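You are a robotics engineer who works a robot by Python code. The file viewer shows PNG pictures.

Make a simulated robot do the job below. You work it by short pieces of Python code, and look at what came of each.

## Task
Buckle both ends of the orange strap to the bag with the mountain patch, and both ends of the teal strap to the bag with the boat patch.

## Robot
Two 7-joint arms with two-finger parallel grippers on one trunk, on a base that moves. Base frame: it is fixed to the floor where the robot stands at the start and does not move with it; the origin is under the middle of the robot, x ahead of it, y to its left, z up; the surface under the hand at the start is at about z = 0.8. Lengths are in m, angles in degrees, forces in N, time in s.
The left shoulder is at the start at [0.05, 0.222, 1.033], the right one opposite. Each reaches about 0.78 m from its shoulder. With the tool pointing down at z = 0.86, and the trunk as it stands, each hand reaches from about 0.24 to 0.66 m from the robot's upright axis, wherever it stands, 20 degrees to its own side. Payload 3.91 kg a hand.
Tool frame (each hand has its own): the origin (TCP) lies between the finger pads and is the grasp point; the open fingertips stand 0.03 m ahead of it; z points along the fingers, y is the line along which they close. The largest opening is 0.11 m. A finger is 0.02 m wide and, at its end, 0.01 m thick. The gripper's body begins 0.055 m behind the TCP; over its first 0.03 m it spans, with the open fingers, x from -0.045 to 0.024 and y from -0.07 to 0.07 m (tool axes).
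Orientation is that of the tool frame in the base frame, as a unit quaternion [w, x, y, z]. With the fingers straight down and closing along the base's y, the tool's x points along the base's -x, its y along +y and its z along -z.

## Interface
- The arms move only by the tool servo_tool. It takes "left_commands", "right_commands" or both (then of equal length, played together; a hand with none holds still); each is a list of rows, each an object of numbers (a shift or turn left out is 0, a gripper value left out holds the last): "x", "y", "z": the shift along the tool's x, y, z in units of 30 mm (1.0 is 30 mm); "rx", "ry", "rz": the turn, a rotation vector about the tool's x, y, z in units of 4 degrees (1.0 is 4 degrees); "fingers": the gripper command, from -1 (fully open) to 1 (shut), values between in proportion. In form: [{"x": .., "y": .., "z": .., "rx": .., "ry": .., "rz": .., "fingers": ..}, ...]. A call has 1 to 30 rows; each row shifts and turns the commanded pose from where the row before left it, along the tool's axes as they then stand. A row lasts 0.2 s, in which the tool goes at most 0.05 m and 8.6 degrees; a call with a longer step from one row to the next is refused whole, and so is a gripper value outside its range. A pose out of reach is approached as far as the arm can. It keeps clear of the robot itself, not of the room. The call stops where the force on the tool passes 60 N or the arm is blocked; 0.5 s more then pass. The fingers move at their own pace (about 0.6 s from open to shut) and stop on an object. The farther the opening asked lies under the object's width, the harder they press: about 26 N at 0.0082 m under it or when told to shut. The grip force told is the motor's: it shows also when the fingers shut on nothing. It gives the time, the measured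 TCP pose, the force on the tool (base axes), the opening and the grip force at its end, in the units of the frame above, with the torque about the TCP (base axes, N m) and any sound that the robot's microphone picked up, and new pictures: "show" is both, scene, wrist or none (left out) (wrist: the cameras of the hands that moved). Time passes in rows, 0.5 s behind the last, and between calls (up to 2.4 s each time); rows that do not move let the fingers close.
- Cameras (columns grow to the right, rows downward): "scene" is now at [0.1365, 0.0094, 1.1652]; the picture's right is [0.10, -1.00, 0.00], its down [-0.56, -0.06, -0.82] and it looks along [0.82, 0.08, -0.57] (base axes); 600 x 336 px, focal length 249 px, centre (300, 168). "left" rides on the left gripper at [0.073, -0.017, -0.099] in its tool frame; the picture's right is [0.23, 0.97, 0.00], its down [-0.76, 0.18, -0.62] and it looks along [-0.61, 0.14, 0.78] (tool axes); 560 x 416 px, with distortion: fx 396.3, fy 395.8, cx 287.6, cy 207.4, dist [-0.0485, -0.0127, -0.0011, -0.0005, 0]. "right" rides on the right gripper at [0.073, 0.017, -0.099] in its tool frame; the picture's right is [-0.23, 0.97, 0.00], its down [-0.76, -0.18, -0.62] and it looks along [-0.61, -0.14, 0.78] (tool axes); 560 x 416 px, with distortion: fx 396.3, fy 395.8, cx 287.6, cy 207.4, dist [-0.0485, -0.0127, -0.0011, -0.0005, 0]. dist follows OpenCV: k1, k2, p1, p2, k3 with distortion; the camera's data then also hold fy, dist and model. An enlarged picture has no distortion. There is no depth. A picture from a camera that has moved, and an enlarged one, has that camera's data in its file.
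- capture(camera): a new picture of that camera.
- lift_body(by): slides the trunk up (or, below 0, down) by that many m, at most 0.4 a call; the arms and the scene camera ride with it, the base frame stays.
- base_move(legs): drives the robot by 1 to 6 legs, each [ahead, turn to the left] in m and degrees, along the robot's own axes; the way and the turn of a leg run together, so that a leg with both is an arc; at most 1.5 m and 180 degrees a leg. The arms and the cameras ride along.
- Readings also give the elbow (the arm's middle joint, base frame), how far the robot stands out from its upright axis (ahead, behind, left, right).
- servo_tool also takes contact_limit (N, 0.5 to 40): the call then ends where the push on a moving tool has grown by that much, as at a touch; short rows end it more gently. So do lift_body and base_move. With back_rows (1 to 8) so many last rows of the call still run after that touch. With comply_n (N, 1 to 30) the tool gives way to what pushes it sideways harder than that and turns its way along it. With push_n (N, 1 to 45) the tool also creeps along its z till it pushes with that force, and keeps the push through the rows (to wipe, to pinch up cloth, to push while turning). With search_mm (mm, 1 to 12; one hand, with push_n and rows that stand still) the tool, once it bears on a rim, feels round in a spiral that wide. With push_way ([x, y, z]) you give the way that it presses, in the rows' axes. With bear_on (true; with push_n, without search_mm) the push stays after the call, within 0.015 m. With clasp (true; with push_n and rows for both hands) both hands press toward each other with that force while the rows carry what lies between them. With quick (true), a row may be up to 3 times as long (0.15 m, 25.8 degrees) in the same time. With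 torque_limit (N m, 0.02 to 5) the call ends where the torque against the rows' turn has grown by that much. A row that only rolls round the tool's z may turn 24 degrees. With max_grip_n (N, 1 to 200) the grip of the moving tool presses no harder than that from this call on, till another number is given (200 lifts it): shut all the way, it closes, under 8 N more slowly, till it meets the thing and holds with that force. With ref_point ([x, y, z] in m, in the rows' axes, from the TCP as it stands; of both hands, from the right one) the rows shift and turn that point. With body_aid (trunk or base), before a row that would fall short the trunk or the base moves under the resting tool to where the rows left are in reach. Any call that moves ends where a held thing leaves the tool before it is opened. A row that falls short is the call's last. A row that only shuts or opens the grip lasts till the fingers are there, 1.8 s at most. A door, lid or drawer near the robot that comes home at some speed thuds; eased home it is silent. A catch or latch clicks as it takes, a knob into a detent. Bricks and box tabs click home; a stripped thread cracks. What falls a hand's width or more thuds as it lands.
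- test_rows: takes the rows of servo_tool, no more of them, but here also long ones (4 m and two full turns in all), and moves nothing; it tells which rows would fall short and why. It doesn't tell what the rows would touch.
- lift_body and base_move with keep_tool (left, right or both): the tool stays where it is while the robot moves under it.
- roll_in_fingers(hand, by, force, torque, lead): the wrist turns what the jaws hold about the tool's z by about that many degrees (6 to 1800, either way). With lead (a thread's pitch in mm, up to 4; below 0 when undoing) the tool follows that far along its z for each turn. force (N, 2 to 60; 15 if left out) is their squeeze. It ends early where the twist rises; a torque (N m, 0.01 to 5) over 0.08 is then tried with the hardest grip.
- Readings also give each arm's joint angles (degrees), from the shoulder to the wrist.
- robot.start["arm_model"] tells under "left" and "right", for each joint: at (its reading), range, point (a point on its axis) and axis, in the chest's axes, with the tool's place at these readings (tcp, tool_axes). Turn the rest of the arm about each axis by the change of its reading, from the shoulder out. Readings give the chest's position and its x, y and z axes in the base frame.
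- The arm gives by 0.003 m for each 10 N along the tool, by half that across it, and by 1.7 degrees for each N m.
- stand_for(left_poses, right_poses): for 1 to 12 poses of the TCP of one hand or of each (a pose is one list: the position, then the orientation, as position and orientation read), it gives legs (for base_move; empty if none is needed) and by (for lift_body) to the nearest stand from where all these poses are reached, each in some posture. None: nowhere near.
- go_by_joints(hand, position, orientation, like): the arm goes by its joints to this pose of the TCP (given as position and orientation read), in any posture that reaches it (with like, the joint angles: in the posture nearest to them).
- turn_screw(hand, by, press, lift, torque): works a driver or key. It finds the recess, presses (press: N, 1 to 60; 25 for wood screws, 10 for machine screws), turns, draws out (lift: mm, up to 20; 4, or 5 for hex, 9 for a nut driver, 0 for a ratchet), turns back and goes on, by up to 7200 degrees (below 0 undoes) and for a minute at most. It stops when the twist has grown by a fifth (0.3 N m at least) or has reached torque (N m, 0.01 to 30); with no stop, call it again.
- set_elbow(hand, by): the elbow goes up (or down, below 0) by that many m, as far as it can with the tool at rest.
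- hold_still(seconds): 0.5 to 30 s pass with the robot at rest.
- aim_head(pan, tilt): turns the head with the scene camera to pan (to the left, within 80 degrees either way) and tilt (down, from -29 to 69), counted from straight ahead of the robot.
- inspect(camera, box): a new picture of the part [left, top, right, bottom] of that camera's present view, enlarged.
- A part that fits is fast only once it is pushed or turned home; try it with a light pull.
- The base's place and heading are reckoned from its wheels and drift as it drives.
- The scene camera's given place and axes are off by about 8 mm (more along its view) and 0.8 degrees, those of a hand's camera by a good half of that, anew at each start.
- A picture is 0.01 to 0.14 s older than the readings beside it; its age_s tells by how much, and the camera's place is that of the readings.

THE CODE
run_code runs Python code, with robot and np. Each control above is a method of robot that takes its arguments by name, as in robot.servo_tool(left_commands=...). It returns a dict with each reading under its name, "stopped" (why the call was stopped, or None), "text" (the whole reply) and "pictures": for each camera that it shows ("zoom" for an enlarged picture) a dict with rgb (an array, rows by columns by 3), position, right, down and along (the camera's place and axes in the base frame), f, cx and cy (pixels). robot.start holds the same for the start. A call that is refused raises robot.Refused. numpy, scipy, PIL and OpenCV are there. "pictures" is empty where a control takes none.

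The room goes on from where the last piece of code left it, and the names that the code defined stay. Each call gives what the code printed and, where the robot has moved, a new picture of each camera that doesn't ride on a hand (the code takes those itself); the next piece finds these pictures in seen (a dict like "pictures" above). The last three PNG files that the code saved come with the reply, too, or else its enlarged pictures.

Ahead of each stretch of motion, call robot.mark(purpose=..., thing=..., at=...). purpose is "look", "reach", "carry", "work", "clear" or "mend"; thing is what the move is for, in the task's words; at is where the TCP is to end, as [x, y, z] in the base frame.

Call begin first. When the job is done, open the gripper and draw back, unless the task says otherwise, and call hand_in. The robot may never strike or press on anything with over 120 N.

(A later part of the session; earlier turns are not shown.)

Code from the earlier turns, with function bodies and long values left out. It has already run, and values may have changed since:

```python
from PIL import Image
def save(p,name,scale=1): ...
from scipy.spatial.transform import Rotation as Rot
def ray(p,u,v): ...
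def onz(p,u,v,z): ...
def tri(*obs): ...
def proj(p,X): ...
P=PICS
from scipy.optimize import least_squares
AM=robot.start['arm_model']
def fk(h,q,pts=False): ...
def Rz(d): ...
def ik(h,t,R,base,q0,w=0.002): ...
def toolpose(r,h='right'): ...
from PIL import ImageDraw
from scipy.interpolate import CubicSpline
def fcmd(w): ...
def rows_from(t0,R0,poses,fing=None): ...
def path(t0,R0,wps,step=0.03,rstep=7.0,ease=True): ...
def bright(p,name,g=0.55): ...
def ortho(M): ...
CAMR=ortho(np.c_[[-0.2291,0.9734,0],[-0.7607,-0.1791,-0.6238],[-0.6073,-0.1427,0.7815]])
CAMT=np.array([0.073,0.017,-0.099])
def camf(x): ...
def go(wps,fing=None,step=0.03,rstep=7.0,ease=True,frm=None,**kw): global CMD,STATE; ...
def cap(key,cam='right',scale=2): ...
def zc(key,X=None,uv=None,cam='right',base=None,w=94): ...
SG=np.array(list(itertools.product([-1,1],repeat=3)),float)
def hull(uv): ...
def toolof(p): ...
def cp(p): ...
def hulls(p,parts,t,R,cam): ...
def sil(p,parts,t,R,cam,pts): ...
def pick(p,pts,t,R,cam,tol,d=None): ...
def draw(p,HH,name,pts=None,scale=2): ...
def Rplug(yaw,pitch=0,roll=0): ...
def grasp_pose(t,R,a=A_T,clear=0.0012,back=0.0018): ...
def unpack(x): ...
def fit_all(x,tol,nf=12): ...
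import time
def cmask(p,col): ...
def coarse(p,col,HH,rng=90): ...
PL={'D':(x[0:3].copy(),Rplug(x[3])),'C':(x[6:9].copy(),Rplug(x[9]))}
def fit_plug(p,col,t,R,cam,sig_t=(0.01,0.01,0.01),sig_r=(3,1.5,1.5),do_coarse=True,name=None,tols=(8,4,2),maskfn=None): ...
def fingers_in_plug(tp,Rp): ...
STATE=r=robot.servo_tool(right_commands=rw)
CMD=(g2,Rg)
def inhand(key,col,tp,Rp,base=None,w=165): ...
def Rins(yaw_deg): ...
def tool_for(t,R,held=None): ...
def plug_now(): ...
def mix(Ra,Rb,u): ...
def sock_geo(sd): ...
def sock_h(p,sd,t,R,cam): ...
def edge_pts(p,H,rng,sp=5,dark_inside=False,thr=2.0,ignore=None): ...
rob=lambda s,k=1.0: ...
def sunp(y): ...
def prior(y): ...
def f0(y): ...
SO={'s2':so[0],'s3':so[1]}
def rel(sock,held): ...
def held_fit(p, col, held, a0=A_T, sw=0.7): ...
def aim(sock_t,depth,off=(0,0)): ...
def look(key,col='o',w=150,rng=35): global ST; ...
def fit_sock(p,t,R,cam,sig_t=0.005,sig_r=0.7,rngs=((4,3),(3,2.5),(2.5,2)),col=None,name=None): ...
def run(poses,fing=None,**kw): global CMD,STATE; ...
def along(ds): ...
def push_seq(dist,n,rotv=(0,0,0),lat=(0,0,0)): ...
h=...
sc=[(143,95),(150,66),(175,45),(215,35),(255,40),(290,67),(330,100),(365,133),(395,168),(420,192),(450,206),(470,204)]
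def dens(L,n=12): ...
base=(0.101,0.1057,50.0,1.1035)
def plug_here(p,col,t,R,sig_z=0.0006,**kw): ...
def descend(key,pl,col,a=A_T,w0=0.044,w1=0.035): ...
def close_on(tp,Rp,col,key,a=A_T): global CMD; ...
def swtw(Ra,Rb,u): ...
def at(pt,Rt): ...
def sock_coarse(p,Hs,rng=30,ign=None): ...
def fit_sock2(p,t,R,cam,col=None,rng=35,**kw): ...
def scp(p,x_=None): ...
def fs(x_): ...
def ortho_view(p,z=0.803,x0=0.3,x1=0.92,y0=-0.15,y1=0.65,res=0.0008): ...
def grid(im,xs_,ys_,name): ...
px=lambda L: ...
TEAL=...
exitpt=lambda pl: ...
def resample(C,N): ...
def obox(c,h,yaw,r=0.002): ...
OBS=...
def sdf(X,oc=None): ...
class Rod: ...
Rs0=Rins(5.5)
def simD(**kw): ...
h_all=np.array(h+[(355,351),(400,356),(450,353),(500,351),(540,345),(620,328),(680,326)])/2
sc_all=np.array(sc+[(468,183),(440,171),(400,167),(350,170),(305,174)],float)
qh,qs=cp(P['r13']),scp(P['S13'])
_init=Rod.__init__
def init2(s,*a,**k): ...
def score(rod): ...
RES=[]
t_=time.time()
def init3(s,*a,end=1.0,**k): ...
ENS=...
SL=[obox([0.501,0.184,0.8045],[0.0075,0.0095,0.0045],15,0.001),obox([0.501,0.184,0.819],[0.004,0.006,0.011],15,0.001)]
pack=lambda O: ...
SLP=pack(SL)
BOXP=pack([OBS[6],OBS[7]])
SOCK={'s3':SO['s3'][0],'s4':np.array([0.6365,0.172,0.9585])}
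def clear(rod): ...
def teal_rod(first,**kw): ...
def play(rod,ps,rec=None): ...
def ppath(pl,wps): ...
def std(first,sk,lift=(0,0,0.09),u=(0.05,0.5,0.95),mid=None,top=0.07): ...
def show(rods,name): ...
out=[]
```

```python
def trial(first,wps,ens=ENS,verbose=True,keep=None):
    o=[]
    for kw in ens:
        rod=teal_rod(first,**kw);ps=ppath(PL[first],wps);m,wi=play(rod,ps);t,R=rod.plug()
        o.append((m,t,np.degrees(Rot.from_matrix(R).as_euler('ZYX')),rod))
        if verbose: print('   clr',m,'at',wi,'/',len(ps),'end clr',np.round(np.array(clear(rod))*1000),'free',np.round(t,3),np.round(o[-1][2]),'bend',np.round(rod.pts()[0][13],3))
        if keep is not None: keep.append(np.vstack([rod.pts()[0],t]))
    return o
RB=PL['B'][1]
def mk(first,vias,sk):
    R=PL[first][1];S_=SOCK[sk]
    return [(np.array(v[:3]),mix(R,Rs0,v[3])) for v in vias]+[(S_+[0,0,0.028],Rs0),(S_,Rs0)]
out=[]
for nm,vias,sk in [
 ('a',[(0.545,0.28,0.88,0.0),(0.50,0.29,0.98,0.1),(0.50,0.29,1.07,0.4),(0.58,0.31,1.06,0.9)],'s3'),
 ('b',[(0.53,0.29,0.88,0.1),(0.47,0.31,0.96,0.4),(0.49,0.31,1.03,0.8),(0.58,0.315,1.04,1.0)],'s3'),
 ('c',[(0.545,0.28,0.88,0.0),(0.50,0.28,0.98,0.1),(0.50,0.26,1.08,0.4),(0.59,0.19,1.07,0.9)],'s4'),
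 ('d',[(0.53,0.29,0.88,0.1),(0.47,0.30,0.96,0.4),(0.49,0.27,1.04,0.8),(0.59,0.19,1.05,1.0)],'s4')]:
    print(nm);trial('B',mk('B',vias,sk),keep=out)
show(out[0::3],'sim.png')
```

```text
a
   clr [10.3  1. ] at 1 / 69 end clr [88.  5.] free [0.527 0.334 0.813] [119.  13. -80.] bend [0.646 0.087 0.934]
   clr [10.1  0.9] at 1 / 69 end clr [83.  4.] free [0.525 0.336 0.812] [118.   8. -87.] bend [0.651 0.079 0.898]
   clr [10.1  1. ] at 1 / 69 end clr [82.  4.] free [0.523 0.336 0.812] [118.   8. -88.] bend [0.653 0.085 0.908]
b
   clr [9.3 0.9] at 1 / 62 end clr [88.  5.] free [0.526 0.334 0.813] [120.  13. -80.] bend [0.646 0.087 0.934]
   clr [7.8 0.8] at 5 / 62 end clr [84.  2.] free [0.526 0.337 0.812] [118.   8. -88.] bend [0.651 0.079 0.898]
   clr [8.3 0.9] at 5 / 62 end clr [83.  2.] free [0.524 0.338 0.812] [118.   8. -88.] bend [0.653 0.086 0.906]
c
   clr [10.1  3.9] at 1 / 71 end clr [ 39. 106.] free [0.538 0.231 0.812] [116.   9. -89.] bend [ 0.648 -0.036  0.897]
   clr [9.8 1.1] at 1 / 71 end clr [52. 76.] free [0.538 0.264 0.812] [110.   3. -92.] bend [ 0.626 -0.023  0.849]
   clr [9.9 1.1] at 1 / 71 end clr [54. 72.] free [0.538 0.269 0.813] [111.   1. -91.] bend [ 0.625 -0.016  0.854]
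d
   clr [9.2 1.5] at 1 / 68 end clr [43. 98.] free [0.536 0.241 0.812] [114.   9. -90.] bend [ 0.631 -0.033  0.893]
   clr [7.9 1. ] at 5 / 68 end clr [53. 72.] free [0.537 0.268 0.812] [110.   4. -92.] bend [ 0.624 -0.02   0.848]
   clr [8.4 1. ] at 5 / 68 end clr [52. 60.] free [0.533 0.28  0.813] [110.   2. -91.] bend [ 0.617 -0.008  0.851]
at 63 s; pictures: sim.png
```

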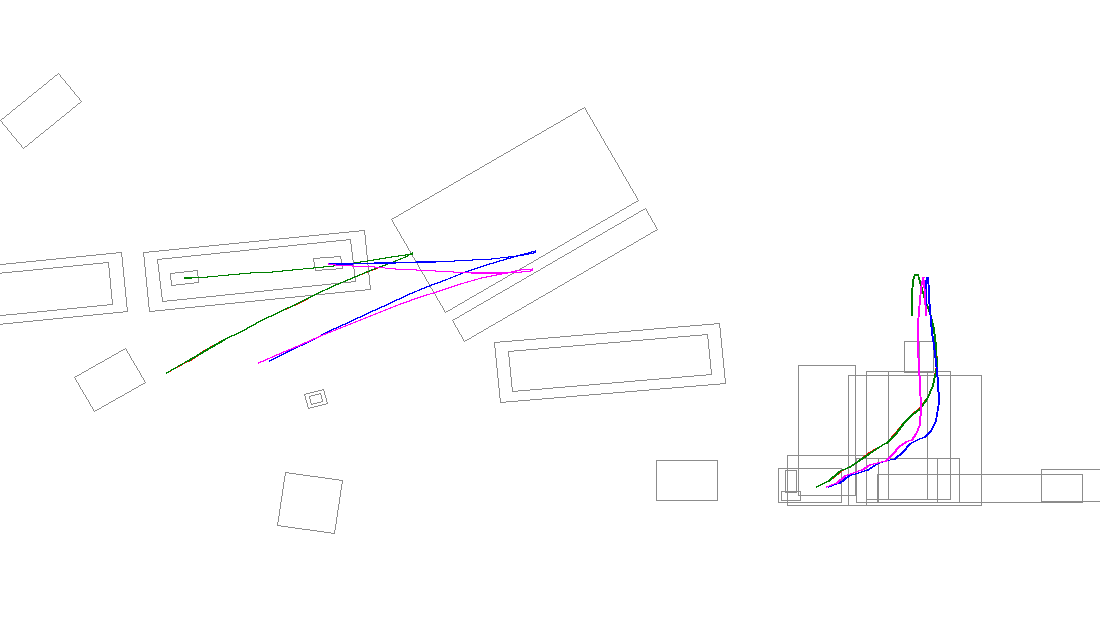

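```python
out=[]
for nm,vias,sk in [
 ('a',[(0.505,0.29,0.88,0.0),(0.47,0.28,0.98,0.1),(0.46,0.27,1.07,0.4),(0.57,0.30,1.06,0.9)],'s3'),
 ('b',[(0.505,0.29,0.88,0.0),(0.47,0.28,0.98,0.1),(0.46,0.25,1.08,0.4),(0.58,0.18,1.07,0.9)],'s4'),
 ('c',[(0.505,0.29,0.90,0.0),(0.47,0.27,1.03,0.1),(0.42,0.24,1.14,0.4),(0.56,0.18,1.06,0.9)],'s4'),
 ('d',[(0.505,0.29,0.90,0.0),(0.48,0.27,1.03,0.3),(0.44,0.20,1.12,0.8),(0.56,0.17,1.04,1.0)],'s4'),
 ('e',[(0.505,0.29,0.90,0.0),(0.47,0.27,1.03,0.1),(0.42,0.26,1.14,0.4),(0.55,0.31,1.06,0.9)],'s3')]:
    print(nm);trial('A',mk('A',vias,sk),keep=out,ens=ENS[::2])
show(out[0::2],'sim.png')
```

```text
a
   clr [-4.6 28.9] at 23 / 69 end clr [98. 74.] free [0.578 0.288 0.812] [108.  40.  -3.] bend [0.596 0.078 0.984]
   clr [-7.3 28.9] at 26 / 69 end clr [99. 61.] free [0.578 0.298 0.807] [103.  18.   4.] bend [0.589 0.07  0.96 ]
b
   clr [-4.7 28.9] at 24 / 72 end clr [ 44. 108.] free [0.548 0.234 0.81 ] [125.  17.  28.] bend [0.748 0.027 0.872]
   clr [-6.4 28.8] at 26 / 72 end clr [66. 70.] free [0.573 0.285 0.805] [93.  5.  2.] bend [0.519 0.017 0.86 ]
c
   clr [-4.1 28.8] at 25 / 83 end clr [ 46. 102.] free [0.547 0.24  0.81 ] [125.  17.  29.] bend [0.747 0.032 0.869]
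   clr [-6.1 28.8] at 27 / 83 end clr [74. 72.] free [0.557 0.274 0.809] [109.  15.  24.] bend [0.706 0.023 0.844]
d
   clr [-2.7 28.6] at 77 / 82 end clr [ 27. 108.] free [0.54  0.171 0.819] [-127.   47.   89.] bend [0.669 0.387 0.977]
   clr [ 7.7 28.7] at 25 / 82 end clr [77. 68.] free [0.556 0.278 0.809] [110.  16.  26.] bend [0.706 0.027 0.842]
e
   clr [-4.4 28.8] at 25 / 81 end clr [102.  70.] free [0.577 0.292 0.812] [109.  41.  -6.] bend [0.598 0.079 0.979]
   clr [-5.9 28.8] at 27 / 81 end clr [99. 61.] free [0.578 0.299 0.807] [103.  19.   4.] bend [0.589 0.07  0.959]
at 63 s; pictures: sim.png
```

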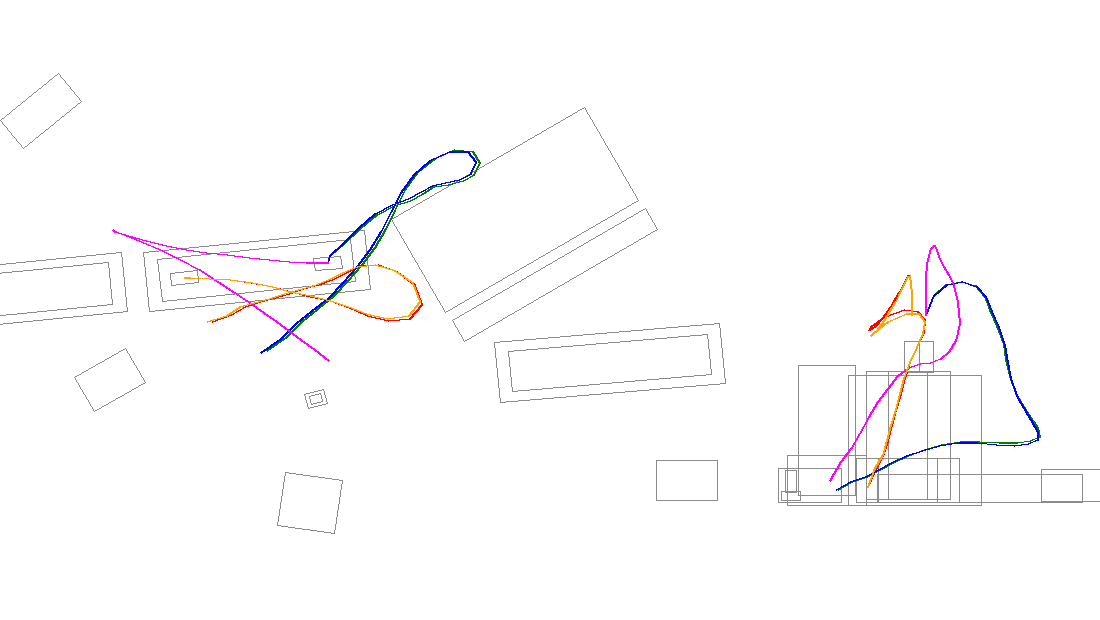

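```python
def Rpl(yaw,pitch=0,roll=0): return Rplug(np.radians(yaw),np.radians(pitch),np.radians(roll))
tA=PL['A'][0];print(PL['B'][0],np.degrees(np.arctan2(PL['B'][1][1,0],PL['B'][1][0,0])))
out=[]
for nm,W,o in [('a',(0.40,0.19,0.97),(71,0,0)),('b',(0.41,0.21,0.95),(80,-15,0)),('c',(0.43,0.17,0.97),(75,-15,0)),('d',(0.40,0.24,0.92),(90,-15,0)),('e',(0.42,0.20,0.93),(85,0,0)),('f',(0.40,0.17,0.93),(90,-10,0)),('g',(0.41,0.16,0.98),(85,-30,0))]:
    W=np.array(W);wps=[(tA+(W-tA)*[0.15,0.15,0.45],mix(PL['A'][1],Rpl(*o),0.25)),(W,Rpl(*o))]
    print(nm,W,o);trial('A',wps,keep=out,ens=ENS[::2])
show(out[0::2],'sim.png')
```

```text
[0.5578 0.2789 0.805 ] 71.29063883023464
a [0.4  0.19 0.97] (71, 0, 0)
   clr [ 2.  21.9] at 29 / 30 end clr [ 2. 81.] free [0.545 0.259 0.805] [68. -1.  1.] bend [ 0.445 -0.025  0.802]
   clr [ 1.4 20.4] at 33 / 30 end clr [ 1. 78.] free [0.55  0.265 0.805] [66. -2.  0.] bend [ 0.449 -0.019  0.802]
b [0.41 0.21 0.95] (80, -15, 0)
   clr [ 6.6 21.8] at 24 / 26 end clr [ 7. 71.] free [0.546 0.258 0.805] [71. -2.  0.] bend [ 0.456 -0.028  0.802]
   clr [ 5.8 19.7] at 29 / 26 end clr [ 6. 66.] free [0.549 0.262 0.805] [69. -1.  0.] bend [ 0.457 -0.024  0.802]
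c [0.43 0.17 0.97] (75, -15, 0)
   clr [ 7.4 25.3] at 33 / 30 end clr [ 7. 89.] free [0.535 0.237 0.805] [74. -2.  0.] bend [ 0.458 -0.053  0.802]
   clr [ 6.5 23.8] at 22 / 30 end clr [ 7. 87.] free [0.537 0.243 0.805] [72. -1.  0.] bend [ 0.46  -0.047  0.801]
d [0.4  0.24 0.92] (90, -15, 0)
   clr [ 8.5 18. ] at 19 / 23 end clr [ 9. 36.] free [0.552 0.268 0.805] [70. -1.  0.] bend [ 0.46  -0.017  0.802]
   clr [ 7.3 14.2] at 26 / 23 end clr [ 7. 33.] free [0.554 0.27  0.805] [69. -1.  0.] bend [ 0.46  -0.015  0.802]
e [0.42 0.2  0.93] (85, 0, 0)
   clr [ 9. 26.] at 10 / 24 end clr [10. 79.] free [0.539 0.244 0.805] [75. -2.  0.] bend [ 0.467 -0.047  0.802]
   clr [ 8. 24.] at 13 / 24 end clr [ 9. 75.] free [0.54  0.248 0.805] [73. -1.  0.] bend [ 0.468 -0.044  0.802]
f [0.4  0.17 0.93] (90, -10, 0)
   clr [ 2.8 26.5] at 31 / 28 end clr [ 3. 80.] free [0.525 0.222 0.805] [75. -1.  0.] bend [ 0.467 -0.073  0.802]
   clr [ 6.  25.4] at 31 / 28 end clr [ 6. 82.] free [0.537 0.24  0.805] [71. -1.  0.] bend [ 0.476 -0.056  0.802]
g [0.41 0.16 0.98] (85, -30, 0)
   clr [ 8.7 26.2] at 16 / 32 end clr [ 9. 90.] free [0.538 0.242 0.805] [74. -2.  0.] bend [ 0.469 -0.05   0.801]
   clr [ 7.4 24.4] at 20 / 32 end clr [ 8. 90.] free [0.538 0.244 0.805] [73. -1.  0.] bend [ 0.467 -0.048  0.802]
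at 63 s; pictures: sim.png
```

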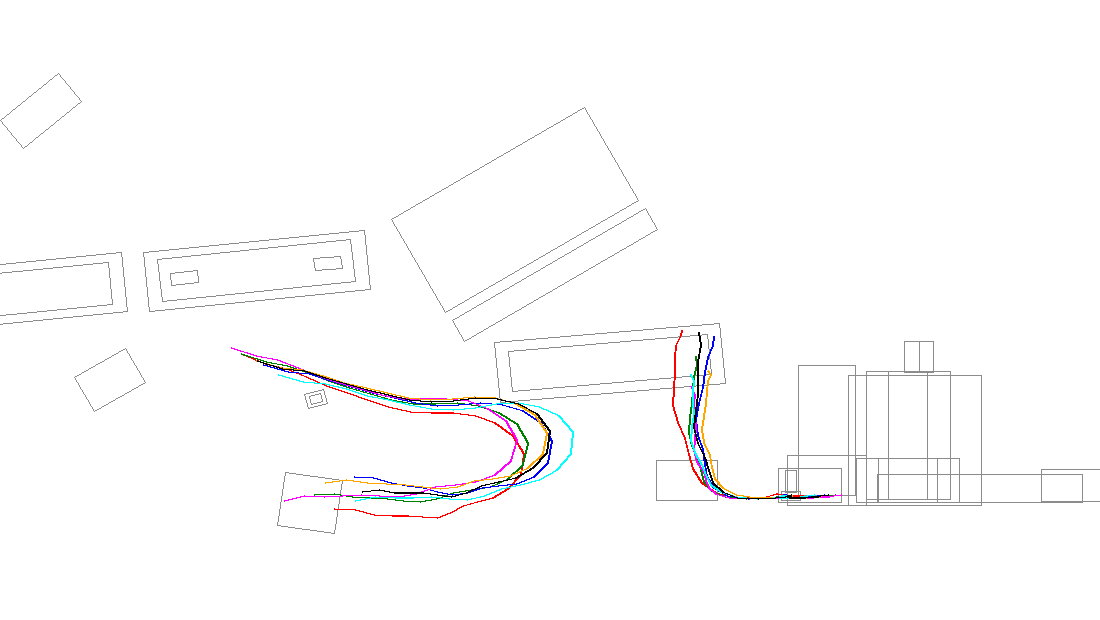

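```python
t1_,R1_=P['r1']['cmd'];q=scp(P['f1.png'])
def onplane(q,u,v,pt,nv):
    o,d_=ray(q,u,v);return o+d_*((pt-o)@nv)/(d_@nv)
for uv in [(229,75),(565,56),(208,0),(172,35),(592,25)]:
    X=onplane(q,*uv,t1_+R1_[:,0]*0.024,R1_[:,0]);print(uv,R1_.T@(X-t1_))
# bag silhouettes from above
q=cp(P['r3'])
for z in (0.88,0.90,0.915): print(z,'front',onz(q,400/2,5/2,z),onz(q,330/2,170/2,z),'back',onz(q,560/2,35/2,z),onz(q,470/2,200/2,z))
q=cp(P['r2'])
for z in (0.84,0.88,0.90): print(z,'label',onz(q,329/2,245/2,z),onz(q,535/2,192/2,z))
print('label corners',tri((cp(P['r2']),329/2,245/2),(cp(P['r1']),69/2,182/2),(cp(P['r13']),240/2,196/2)),tri((cp(P['r2']),535/2,192/2),(cp(P['r1']),254/2,263/2),(cp(P['r13']),429/2,126/2)))
print('holder corner top',tri((cp(P['r2']),668/2,79/2),(cp(P['r1']),418/2,217/2)))
print('PULLS',[onz(cp(P['r1']),u/2,v/2,0.83) for u,v in [(468,125),(579,141),(568,206),(461,190)]])
```

```text
(229, 75) [ 0.024   0.0514 -0.0608]
(565, 56) [ 0.024  -0.0576 -0.0599]
(208, 0) [ 0.024   0.0502 -0.0796]
(172, 35) [ 0.024   0.0622 -0.0716]
(592, 25) [ 0.024  -0.0687 -0.069 ]
0.88 front [0.5984 0.2569 0.88  ] [0.6075 0.1942 0.88  ] back [0.6489 0.2822 0.88  ] [0.6557 0.2171 0.88  ]
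0.9 front [0.6041 0.2582 0.9   ] [0.6125 0.1997 0.9   ] back [0.6512 0.2819 0.9   ] [0.6575 0.2211 0.9   ]
0.915 front [0.6083 0.2592 0.915 ] [0.6163 0.2039 0.915 ] back [0.6529 0.2816 0.915 ] [0.6589 0.2241 0.915 ]
0.84 label [0.6404 0.1686 0.84  ] [0.6286 0.2796 0.84  ]
0.88 label [0.6266 0.1845 0.88  ] [0.616  0.2841 0.88  ]
0.9 label [0.6197 0.1925 0.9   ] [0.6097 0.2863 0.9   ]
label corners (array([0.6134, 0.1997, 0.9178]), [0.0002, 0.0005, 0.0007]) (array([0.6059, 0.2872, 0.9124]), [0.0005, 0.0007, 0.0002])
holder corner top (array([0.5936, 0.3529, 0.7963]), [0.0002, 0.0002])
PULLS [array([0.5136, 0.3444, 0.83  ]), array([0.4848, 0.3985, 0.83  ]), array([0.5193, 0.4164, 0.83  ]), array([0.5478, 0.3611, 0.83  ])]
at 63 s; pictures: none, as the robot has not moved
```

```python
def spheres(h,t,R,J):
    sy=1 if h=='right' else -1;L=[]
    for z_ in (0.02,0,-0.02,-0.04):
        for y_ in(-0.022,0.022): L.append((0,y_,z_,0.013))
    for x_ in(-0.028,0.007):
        for y_ in(-0.04,-0.013,0.013,0.04):
            for z_ in(-0.072,-0.103): L.append((x_,y_,z_,0.022))
    L+=[(0,0,-0.14,0.045),(0,0,-0.19,0.052),(0.08,0.017*sy,-0.108,0.028),(0.05,0.01*sy,-0.135,0.02)]
    L=np.array(L);C=t+L[:,:3]@R.T;rr=L[:,3]
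    C=np.vstack([C,np.linspace(J[5],J[3],8)[1:],np.linspace(J[3],J[1],6)[1:]]);rr=np.r_[rr,[0.042,0.042,0.042,0.045,0.048,0.055,0.065],[0.055]*5]
    return C,rr
def gap(a,b): return (np.linalg.norm(a[0][:,None]-b[0][None],axis=2)-a[1][:,None]-b[1][None]).min()
def ikbest(h,t,R,base,seeds):
    o=[]
    for q_ in seeds:
        q1,e,J=ik(h,t,R,base,np.array(q_,float))
        if e<0.01: o.append((q1,J))
    return o
LS=[[-11.6,136.2,33.5,83.9,135.1,-106.2,19.6],[100,60,100,90,60,80,0],[60,90,70,80,90,-80,0],[20,120,50,80,130,-90,60],[90,70,-90,90,-60,80,0],[30,110,70,80,120,-80,-60]]
def held_nom(a):
    pl=(np.zeros(3),np.eye(3));g_,Rg_=grasp_pose(*pl,a=a);return Rg_.T@(-g_),Rg_.T
for base2 in [(0.10,0.106,22,1.10),(0.05,0.07,18,1.10)]:
  for W,o,Bp in [((0.41,0.21,0.95),(80,-15,0),(0.547,0.26,70)),((0.41,0.16,0.98),(85,-30,0),(0.538,0.243,73)),((0.39,0.15,1.02),(85,-30,0),(0.54,0.245,70))]:
    tr,Rr=tool_for(W,Rpl(*o),held_nom(32));rs=ikbest('right',tr,Rr,base2,[[90,60,-95,120,-100,60,30]])
    print(base2,W,'right',[np.round(a_[0]) for a_ in rs])
    if not rs: continue
    for a in (8,20):
        g_,Rg_=grasp_pose(np.array([Bp[0],Bp[1],0.805]),Rpl(Bp[2]),a=a)
        for q1,J in ikbest('left',g_,Rg_,base2,LS[:1]+LS[2:3]):
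            print('    a',a,np.round(q1),'elbow',np.round(J[3],2),'gap',round(gap(spheres('left',g_,Rg_,J),spheres('right',tr,Rr,rs[0][1])),3))
```

```text
(0.1, 0.106, 22, 1.1) (0.41, 0.21, 0.95) right []
(0.1, 0.106, 22, 1.1) (0.41, 0.16, 0.98) right []
(0.1, 0.106, 22, 1.1) (0.39, 0.15, 1.02) right []
(0.05, 0.07, 18, 1.1) (0.41, 0.21, 0.95) right [array([  88.,   44.,  -89.,  133., -116.,   50.,   35.])]
    a 8 [ 69.   4. -71.  65.  55. -99. -73.] elbow [0.3  0.38 1.  ] gap 0.038
    a 20 [  68.    0.  -73.   67.   44. -103.  -69.] elbow [0.3  0.37 0.99] gap 0.016
(0.05, 0.07, 18, 1.1) (0.41, 0.16, 0.98) right [array([  85.,   65.,  -90.,  139., -108.,   27.,   15.])]
    a 8 [  67.    2.  -68.   66.   52. -101.  -68.] elbow [0.29 0.37 0.99] gap 0.056
    a 20 [  66.   -2.  -71.   67.   42. -106.  -65.] elbow [0.3  0.35 0.98] gap 0.02
(0.05, 0.07, 18, 1.1) (0.39, 0.15, 1.02) right []
at 63 s; pictures: none, as the robot has not moved
```

```python
def ikc(h,t,R,base,q0,wc=0.03):
    bx,by,th,cz=base;B=Rz(th);tl=B.T@(np.array(t)-[bx,by,cz]);Rl=B.T@R
    rg=np.array(AM[h]['range']);q0=np.clip(q0,rg[:,0]+2.1,rg[:,1]-2.1)
    def f(q):
        T,RT=fk(h,q);lim=np.clip(20-np.minimum(q-rg[:,0],rg[:,1]-q),0,None)
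        return np.r_[(T-tl)*10,Rot.from_matrix(RT@Rl.T).as_rotvec(),0.01*np.radians(q-q0),wc*np.radians(lim)]
    s=least_squares(f,q0,bounds=(rg[:,0]+2,rg[:,1]-2),max_nfev=40,x_scale=50)
    T,RT,J=fk(h,s.x,True);return s.x,np.linalg.norm(s.fun[:6]),[B@j+[bx,by,cz] for j in J]
base2=(0.044,0.074,10,1.10);aR,aL=28,15;HR,HL=held_nom(aR),held_nom(aL)
WA=(np.array([0.41,0.175,0.965]),Rpl(86,-22));Bp=(np.array([0.54,0.245,0.805]),Rpl(73))
finR=tool_for(SOCK['s4']+[0,0,0.028],Rs0,HR);finL=tool_for(SOCK['s3']+[0,0,0.028],Rs0,HL)
gR=tool_for(*PL['A'],HR);wR=tool_for(*WA,HR);gL=tool_for(*Bp,HL)
q=np.array([100,40,-100,100,-90,60,0.])
for nm,ps_ in [('A',gR),('WA',wR)]:
    q,e,JR=ikc('right',*ps_,base2,q);print(nm,np.round(q),round(e,3),JR[3])
qR=q
def two(u):
    # plug poses of both hands at progress u of the joint carry
    ta=CubicSpline([0,.35,.75,1],[WA[0],[0.46,0.125,1.02],[0.585,0.14,1.04],SOCK['s4']+[0,0,0.028]],bc_type='natural')(u)
    tb=CubicSpline([0,.15,.35,.75,1],[Bp[0],Bp[0]+[0,0.008,0.075],[0.545,0.285,0.98],[0.59,0.325,1.03],SOCK['s3']+[0,0,0.028]],bc_type='natural')(u)
    ua=np.interp(u,[0,.1,.85,1],[0,0.04,.97,1]);ub=np.interp(u,[0,.2,.85,1],[0,0.02,.97,1])
    return (ta,mix(WA[1],Rs0,ua)),(tb,mix(Bp[1],Rs0,ub))
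for seed in ([80,20,-90,65,60,-90,-70],[80,20,-90,65,-120,90,110]):
    qL=np.array(seed,float);q=qR
    for u in np.linspace(0,1,9):
        A_,B_=two(u);pr,pl_=tool_for(*A_,HR),tool_for(*B_,HL)
        q,e,JR=ikc('right',*pr,base2,q);qL,eL,JL=ikc('left',*pl_,base2,qL)
        print(round(u,2),'R',np.round(q),round(e,2),'L',np.round(qL),round(eL,2),'elL',np.round(JL[3],2),'gap',round(gap(spheres('left',*pl_,JL),spheres('right',*pr,JR)),3))
```

```text
A [  85.    4. -103.   77. -100.   49.   17.] 0.0 [ 0.4244 -0.0876  1.0684]
WA [ 91.  45. -91. 127. -96.  40.   9.] 0.0 [ 0.3866 -0.2911  1.1044]
0.0 R [ 91.  45. -91. 127. -96.  40.   9.] 0.0 L [ 77.  13. -88.  75.  66. -95. -55.] 0.0 elL [0.33 0.4  1.04] gap 0.038
0.12 R [ 96.  47. -88. 125. -87.  48.  -3.] 0.0 L [ 86.  15. -89.  79.  75. -97. -53.] 0.0 elL [0.33 0.41 1.08] gap 0.033
0.25 R [104.  42. -88. 121. -84.  62. -17.] 0.0 L [ 94.  22. -86.  85.  81. -96. -46.] 0.0 elL [0.32 0.44 1.12] gap 0.064
0.38 R [111.  36. -89. 115. -86.  73. -31.] 0.0 L [ 95.  34. -78.  94.  81. -90. -31.] 0.0 elL [0.28 0.49 1.13] gap 0.091
0.5 R [116.  30. -93. 109. -92.  78. -46.] 0.0 L [ 92.  43. -72. 102.  76. -80. -13.] 0.0 elL [0.25 0.53 1.11] gap 0.092
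0.62 R [ 119.   23.  -98.  105. -101.   80.  -59.] 0.0 L [ 86.  49. -68. 109.  63. -69.  10.] 0.0 elL [0.23 0.55 1.09] gap 0.087
0.75 R [ 120.   18. -106.  103. -114.   77.  -69.] 0.0 L [ 75.  49. -64. 115.  38. -65.  38.] 0.0 elL [0.22 0.55 1.05] gap 0.07
0.88 R [ 118.   12. -114.  101. -128.   74.  -72.] 0.0 L [ 63.  43. -61. 116.  13. -68.  61.] 0.0 elL [0.23 0.53 1.01] gap 0.044
1.0 R [ 113.    8. -117.   95. -134.   71.  -72.] 0.0 L [ 60.  40. -62. 112.   5. -66.  66.] 0.0 elL [0.23 0.51 0.99] gap 0.02
0.0 R [ 91.  45. -91. 127. -96.  40.   9.] 0.0 L [  77.   13.  -88.   75. -114.   95.  125.] 0.0 elL [0.33 0.4  1.04] gap 0.038
0.12 R [ 96.  47. -88. 125. -87.  48.  -3.] 0.0 L [  86.   15.  -89.   79. -105.   97.  127.] 0.0 elL [0.33 0.41 1.08] gap 0.033
0.25 R [104.  42. -88. 121. -84.  62. -17.] 0.0 L [ 94.  22. -86.  85. -99.  96. 134.] 0.0 elL [0.32 0.44 1.12] gap 0.064
0.38 R [111.  36. -89. 115. -86.  73. -31.] 0.0 L [ 95.  34. -78.  94. -99.  90. 149.] 0.0 elL [0.28 0.49 1.13] gap 0.091
0.5 R [116.  30. -93. 109. -92.  78. -46.] 0.0 L [  83.   40.  -60.  102. -110.   87.  164.] 0.0 elL [0.26 0.52 1.08] gap 0.092
0.62 R [ 119.   23.  -98.  105. -101.   80.  -59.] 0.0 L [  55.   23.  -22.  109. -140.   98.  167.] 0.0 elL [0.27 0.45 0.96] gap 0.087
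0.75 R [ 120.   18. -106.  103. -114.   77.  -69.] 0.0 L [  41.    8.   -9.  115. -162.   90.  170.] 0.03 elL [0.25 0.38 0.89] gap 0.07
0.88 R [ 118.   12. -114.  101. -128.   74.  -72.] 0.0 L [  30.    0.   -2.  115. -162.   71.  170.] 0.22 elL [0.22 0.33 0.85] gap 0.044
1.0 R [ 113.    8. -117.   95. -134.   71.  -72.] 0.0 L [  27.   -1.   -2.  111. -162.   62.  170.] 0.26 elL [0.21 0.32 0.84] gap 0.02
at 63 s; pictures: none, as the robot has not moved
```

```python
import inspect as _i, types
def step2(s,t,Rp,t2,R2,it=30,cv=0.15):
    _,P0=s.pts();s.R[0]=Rp@Rz(180);s.x0=t-0.0258*Rp[:,0];eps=5e-5
    TG=np.zeros_like(P0);TG[s.N:]=(t2-0.0258*R2[:,0])+s.pp@R2.T;kh=np.r_[np.zeros(s.N),np.full(10,150.)]
    d,nr=s.con(P0);Nf=s.kc*np.maximum(-d,0)
    def E(R):
        X,Pn=s.pts(R);d,_=s.con(Pn);D=Pn-P0;Dt=D[None]-nr*(nr*D[None]).sum(2,keepdims=True)
        return 0.5*(s.k*s.theta(R)**2).sum()+s.wt@Pn[:,2]+0.5*s.kc*(np.minimum(d,0)**2).sum()+s.mu*(Nf*np.sqrt((Dt**2).sum(2)+eps**2)).sum()+0.5*cv*(D**2).sum()+0.5*(kh[:,None]*(Pn-TG)**2).sum()
    for i in range(it):
        X,Pn=s.pts();d,nr=s.con(Pn);th=s.theta(s.R);D=Pn-P0
        if i>3: Nf=0.7*Nf+0.3*np.minimum(s.kc*np.maximum(-d,0),0.3)
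        Dt=D[None]-nr*(nr*D[None]).sum(2,keepdims=True);wf=s.mu*Nf/np.sqrt((Dt**2).sum(2)+eps**2)
        F=cv*D+(s.kc*np.minimum(d,0)[...,None]*nr+wf[...,None]*Dt).sum(0)+kh[:,None]*(Pn-TG);F[:,2]+=s.wt
        nn=nr[...,:,None]*nr[...,None,:];K=(cv+kh)[:,None,None]*np.eye(3)+((s.kc*(d<1e-4))[...,None,None]*nn+wf[...,None,None]*(np.eye(3)-nn)).sum(0)
        rr=(Pn[:,None]-X[None])*s.mask[...,None];J=np.zeros((len(Pn),3,s.N+1,3))
        J[:,0,:,1]=rr[...,2];J[:,0,:,2]=-rr[...,1];J[:,1,:,0]=-rr[...,2];J[:,1,:,2]=rr[...,0];J[:,2,:,0]=rr[...,1];J[:,2,:,1]=-rr[...,0]
        J=J.reshape(len(Pn),3,-1);Hm=J.reshape(-1,J.shape[2]).T@(K@J).reshape(-1,J.shape[2]);g=J.reshape(-1,J.shape[2]).T@F.ravel()
        g+=np.einsum('nij,nj->ni',s.R[1:],s.k*th).ravel();Kb=np.einsum('nij,nj,nkj->nik',s.R[1:],s.k,s.R[1:])
        for j in range(s.N+1): Hm[3*j:3*j+3,3*j:3*j+3]+=Kb[j]
        dl=-np.linalg.solve(Hm,g).reshape(-1,3);e0=E(s.R);a=1.0
        for ls in range(7):
            Q=Rot.from_rotvec(dl*a).as_matrix();Rn=s.R.copy();A=np.eye(3)
            for j in range(s.N+1): A=A@Q[j];Rn[j+1]=A@s.R[j+1]
            if E(Rn)<e0: s.R=Rn;break
            a*=0.4
        if abs(J@(dl*a).ravel()).max()<2e-5 and i>4: break
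out=[]
for kw in ENS:
    W=WA[0];wps=[(tA+(W-tA)*[0.15,0.15,0.45],mix(PL['A'][1],WA[1],0.25)),WA]
    (m,tB,eB,rod),=trial('A',wps,ens=[kw]);Bp=(tB,rod.plug()[1]);qR_=qR.copy();qL=np.array([77,13,-88,75,66,-95,-55.])
    log=[]
    for i,u in enumerate(np.r_[np.linspace(0,1,61),1,1,1]):
        A_,B_=two(u);step2(rod,*A_,*B_)
        if i%6==0:
            pr,pl_=tool_for(*A_,HR),tool_for(*B_,HL);qR_,e,JR=ikc('right',*pr,base2,qR_);qL,eL,JL=ikc('left',*pl_,base2,qL)
            X=rod.pts()[0];cs=(X[2:-2],np.full(len(X)-4,0.003))
            log.append(np.round(np.r_[clear(rod),gap(cs,spheres('right',*pr,JR)),gap(cs,spheres('left',*pl_,JL))]*1000))
            if kw is ENS[0] and i%12==0: out.append(X)
    print(np.array(log).T,rod.pts()[0][13])
show(out,'sim.png')
```

```text
clr [ 8.8 26. ] at 13 / 30 end clr [ 9. 91.] free [0.538 0.242 0.805] [74. -2.  0.] bend [ 0.468 -0.05   0.802]
[[  9.  20.  56.  96. 143. 218. 238. 241. 236. 227. 217.]
 [ 91.  90.  97. 140. 168. 186. 194. 193. 186. 174. 162.]
 [ 43.  44.  41.  43.  43.  44.  43.  42.  42.  42.  42.]
 [ 43.  45.  45.  46.  47.  47.  46.  46.  45.  45.  45.]] [0.8009 0.2546 1.1976]
   clr [ 8.3 24.3] at 15 / 30 end clr [ 9. 88.] free [0.538 0.243 0.805] [74. -1.  0.] bend [ 0.468 -0.049  0.802]
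[[  9.  19.  52.  89. 134. 194. 238. 241. 236. 227. 216.]
 [ 88.  90.  95. 139. 168. 186. 194. 193. 186. 174. 162.]
 [ 43.  44.  40.  42.  44.  44.  43.  42.  42.  42.  42.]
 [ 43.  45.  46.  47.  47.  46.  45.  45.  44.  44.  45.]] [0.8708 0.2586 1.076 ]
   clr [ 7.6 24. ] at 19 / 30 end clr [ 8. 90.] free [0.539 0.246 0.805] [73. -1.  0.] bend [ 0.468 -0.046  0.802]
[[  8.  18.  52.  91. 133. 191. 237. 241. 236. 227. 216.]
 [ 90.  89.  95. 139. 168. 186. 194. 193. 186. 174. 162.]
 [ 43.  44.  41.  43.  43.  44.  44.  43.  43.  42.  43.]
 [ 43.  45.  45.  47.  47.  46.  45.  44.  44.  44.  45.]] [0.8659 0.2558 1.0579]
at 63 s; pictures: sim.png
```

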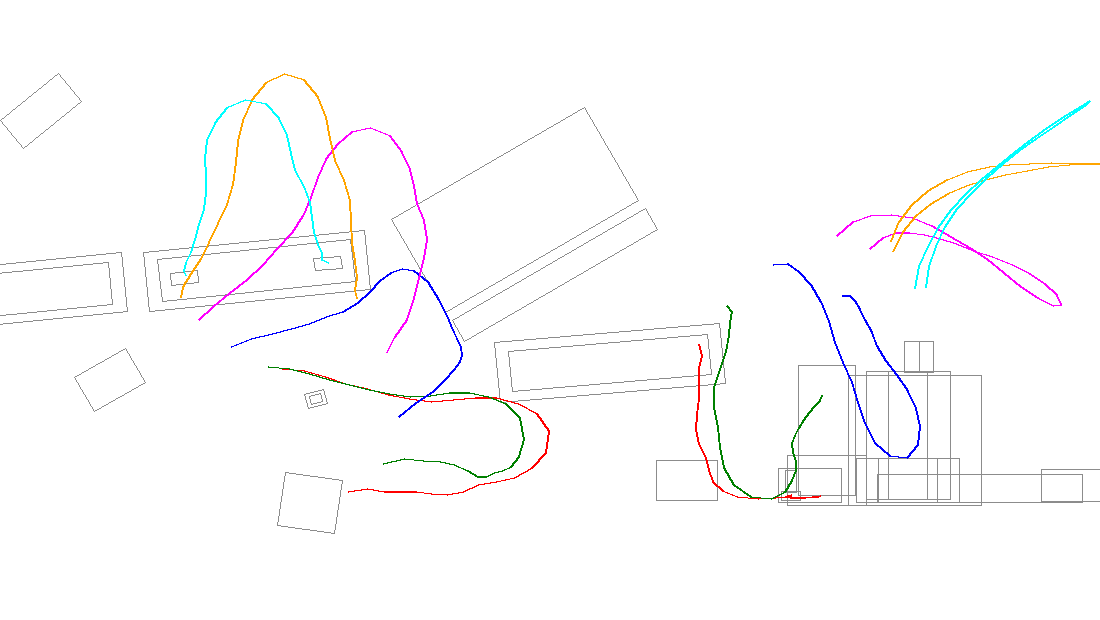

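```python
Bq=Rz(40);hov=gR[0]+[0,0,0.19];tpre=Bq@(hov-[0.044,0.074,0])+[0.101,0.1057,0];Rpre=Bq@gR[1];print(hov,tpre)
c0=(CMD[0]+[-0.0005,-0.001,-0.001],CMD[1])
wps=[(c0[0]-0.05*CMD[1][:,2]+[0,0,0.003],CMD[1]),(np.array([0.44,0.54,1.04]),swtw(CMD[1],Rpre,0.45)),(tpre,Rpre)]
ps=path(*c0,wps);print(len(ps),robot.test_rows(right_commands=rows_from(*CMD,ps))['text'])
q=np.array(STATE['right_joint angles'])
for t,R in ps[1::3]:
    q,e,J=ikc('right',t,R,base,q);print(t,np.round(q),round(e,3),'cam',t+R@CAMT,'el',J[3])
```

```text
[0.5028 0.2726 1.0213] [0.3248 0.5528 1.0213]
21 every row is in reach
[0.5432 0.5504 1.0124] [ 105.   -8. -117.   54. -116.   91.  -75.] 0.0 cam [0.4193 0.5542 1.0049] el [0.4405 0.2574 1.1707]
[0.494  0.5449 1.0406] [ 109.   -7. -109.   60. -113.   96.  -67.] 0.0 cam [0.3704 0.5544 1.0472] el [0.4391 0.2521 1.1906]
[0.4627 0.5411 1.045 ] [ 109.   -2. -100.   67. -109.   94.  -50.] 0.0 cam [0.3466 0.5591 1.0851] el [0.4598 0.2383 1.1944]
[0.4361 0.54   1.039 ] [ 106.    3.  -93.   73. -106.   90.  -31.] 0.0 cam [0.3405 0.5618 1.1152] el [0.4843 0.2246 1.1828]
[0.4048 0.5421 1.0327] [ 102.    5.  -87.   75. -102.   86.  -16.] 0.0 cam [0.338  0.5669 1.1344] el [0.4938 0.2218 1.167 ]
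[0.3692 0.5463 1.0272] [ 98.   4. -82.  75. -98.  83.  -3.] 0.0 cam [0.3362 0.5739 1.1437] el [0.495  0.225  1.1497]
[0.3312 0.5518 1.0221] [ 94.   4. -78.  78. -96.  77.  11.] 0.0 cam [0.3346 0.5763 1.1438] el [0.4971 0.2266 1.1281]
at 63 s; pictures: scene
```

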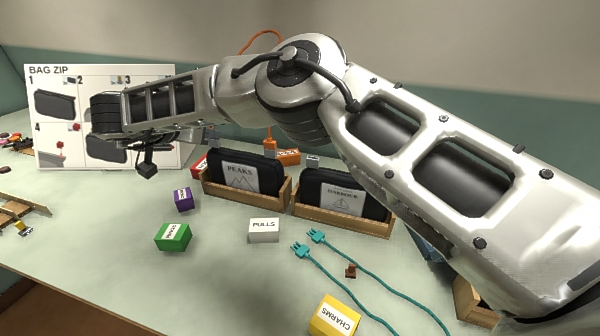

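```python
robot.mark(purpose='clear',thing='orange strap, second end',at=[float(v) for v in tpre])
r=run([c0]*2,fing=[fcmd(0.04),fcmd(0.05)])
r=go(wps,fing=fcmd(0.05))
p=zc('S23',uv=(250,110),cam='scene',w=330);p=zc('S23b',uv=(245,152),cam='scene',w=110)
```

```text
stopped None pos [0.5754 0.5524 0.9874] err mm [-0.6 -1.1 -0.8] rot err [-0.17 -0.   -0.2 ]
 F [0.5, -0.4, -0.1] T [-0.03, 0.0, 0.0] w 0.0499 g 0.0
rows 21 stopped None pos [0.3226 0.5519 1.0211] err mm [-2.2 -0.9 -0.2] rot err [-0.08 -0.24 -0.13]
 F [-0.1, 0.4, -0.3] T [-0.01, -0.01, -0.02] w 0.0499 g 0.1 q [98.3, 5.3, -84.3, 78.6, -89.9, 70.8, 14.1] elbow [0.4982, 0.2209, 1.1447] chest [0.1016, 0.1056, 1.1022]
at 68 s; pictures: scene, S23.png, S23b.png
```

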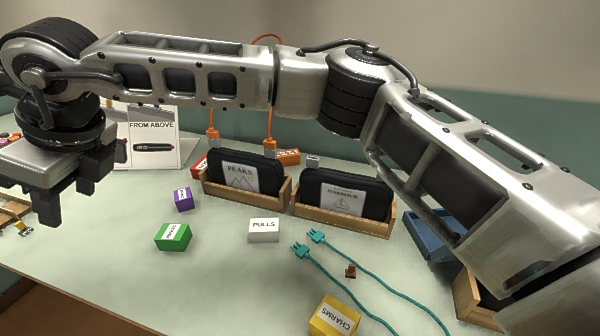

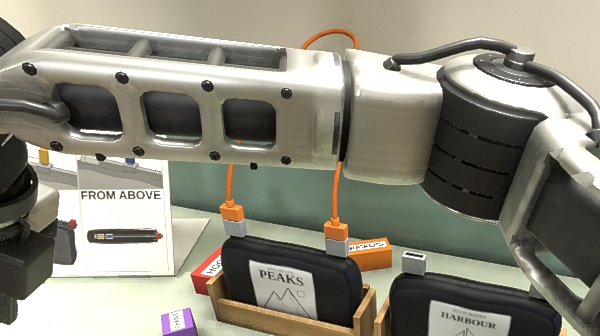

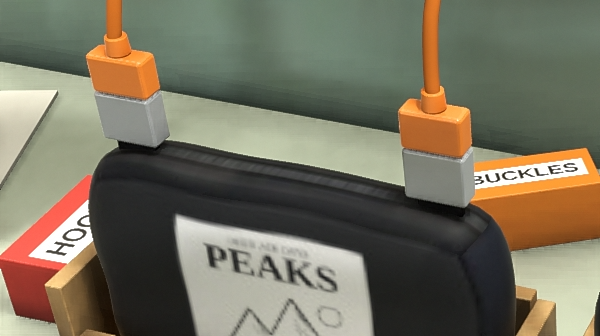

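```python
robot.mark(purpose='reach',thing='teal strap, first end',at=[float(v) for v in hov])
STATE=r=robot.base_move(legs=[[-0.065,-40]]);print(r['text'])
r2=robot.aim_head(pan=10,tilt=35);STATE=r2
p=robot.capture(camera='right')['pictures']['right']
Rt=ortho(np.c_[p['right'],p['down'],p['along']])@CAMR.T;tt=np.array(p['position'])-Rt@CAMT;t,R=toolpose(r2);print(tt,t)
CMD=((tt+t)/2,ortho(Rt+R));cap('r24')
```

```text
time_s: 70.3
left_position: [0.3522, 0.4744, 1.2237]
left_orientation: [0.0, -0.086, 0.996, 0.0]
left_wrist_force: [0.6, 0.6, 0.1]
left_torque: [0.03, 0.02, 0.02]
left_width: 0.1101
left_grip_force: 0.0
left_joint angles: [-11.7, 136.5, 33.6, 83.1, 135.3, -106.7, 19.3]
left_elbow: [0.0848, 0.5031, 1.3185]
right_position: [0.5024, 0.2696, 1.02]
right_orientation: [-0.137, 0.791, 0.562, 0.198]
right_wrist_force: [-0.3, -0.2, -0.2]
right_torque: [0.0, 0.04, -0.04]
right_width: 0.0499
right_grip_force: 0.1
right_joint angles: [98.3, 5.4, -84.4, 78.8, -89.9, 70.8, 14.0]
right_elbow: [0.4231, -0.096, 1.1471]
trunk travel left (down, up): [-0.344, 0.139]
robot x, y, heading: [0.0438, 0.0683, 9.9]
stands out: [0.532, 0.293, 0.49, 0.293]
chest position: [0.0442, 0.0737, 1.102]
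chest axes: [[0.9853, 0.1711, -0.0002], [-0.1711, 0.9853, 0.0001], [0.0002, 0.0, 1.0]]
head pan, tilt: [-27.1, 36.0]
[0.5031 0.2706 1.0202] [0.5022 0.2694 1.0202]
at 72 s; pictures: scene, r24.png
```

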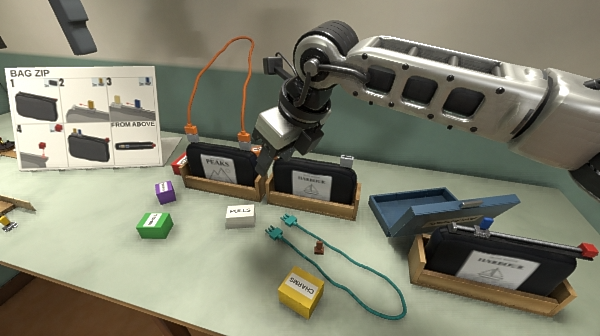

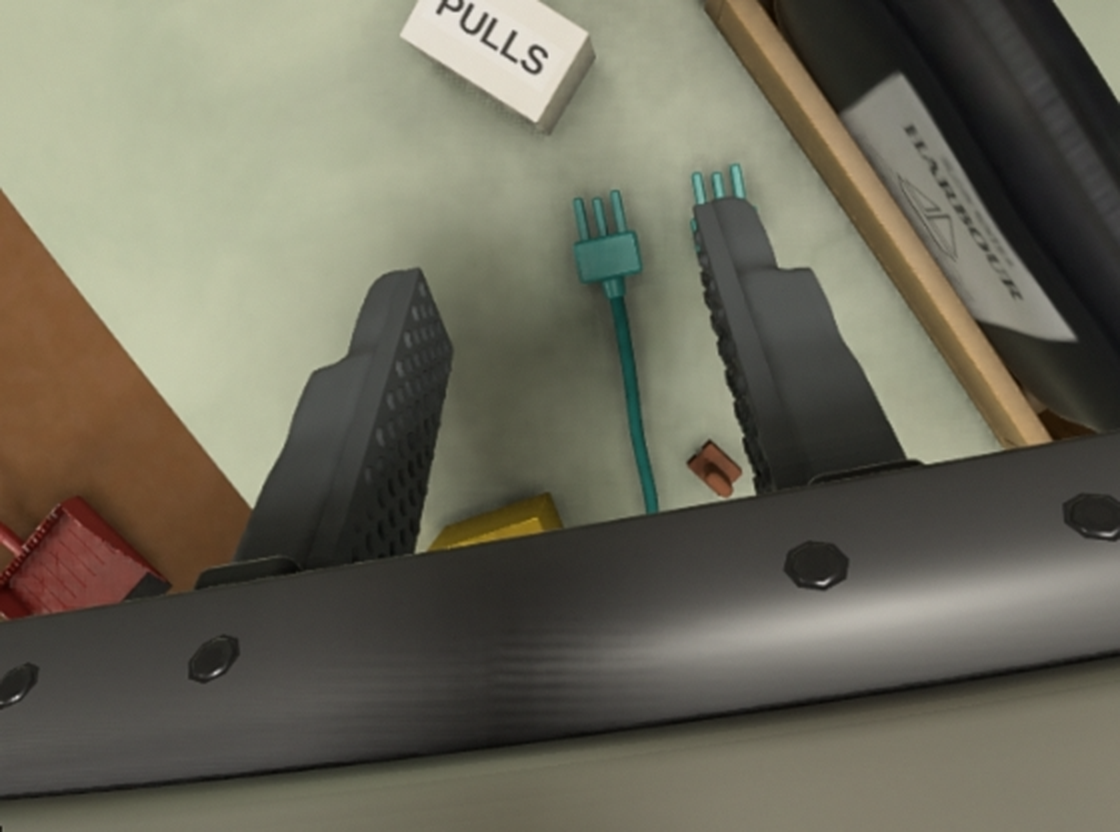

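```python
print('red thing',onz(cp(P['r24']),40,280,0.02),onz(cp(P['r24']),83,293,0.02))
p=zc('r24_A',uv=(303,122),w=94)
PL['A0']=PL['A'];PL['A']=plug_here(p,'t',*PL['A'],sig_z=0.0004);print(PL['A'][0]-PL['A0'][0])
def zraw(key,cam,uv,w=94):
    p=zc(key,uv=uv,cam=cam,w=w);p.pop('cmd');return p
p=robot.capture(camera='left')['pictures']['left'];P['l1']=p;save(p,'l1.png',2)
p=zraw('lfL','left',(100,125));bright(p,'lfL.png')
p=zraw('lfR','left',(425,190));bright(p,'lfR.png')
```

```text
red thing [-0.527  0.342  0.02 ] [-0.4172  0.2315  0.02  ]
 plug fit: n 712 rms px 0.61 shift(p,w,n) mm [ 0.56  0.59 -1.07] rot(p,w,n) deg [ 1.59 -0.56 -0.63]
[0.5104 0.2964 0.8038] [70.2579 -0.5486  1.5915]
[-0.0004  0.0007 -0.0011]
at 72 s; pictures: l1.png, lfL.png, lfR.png
```

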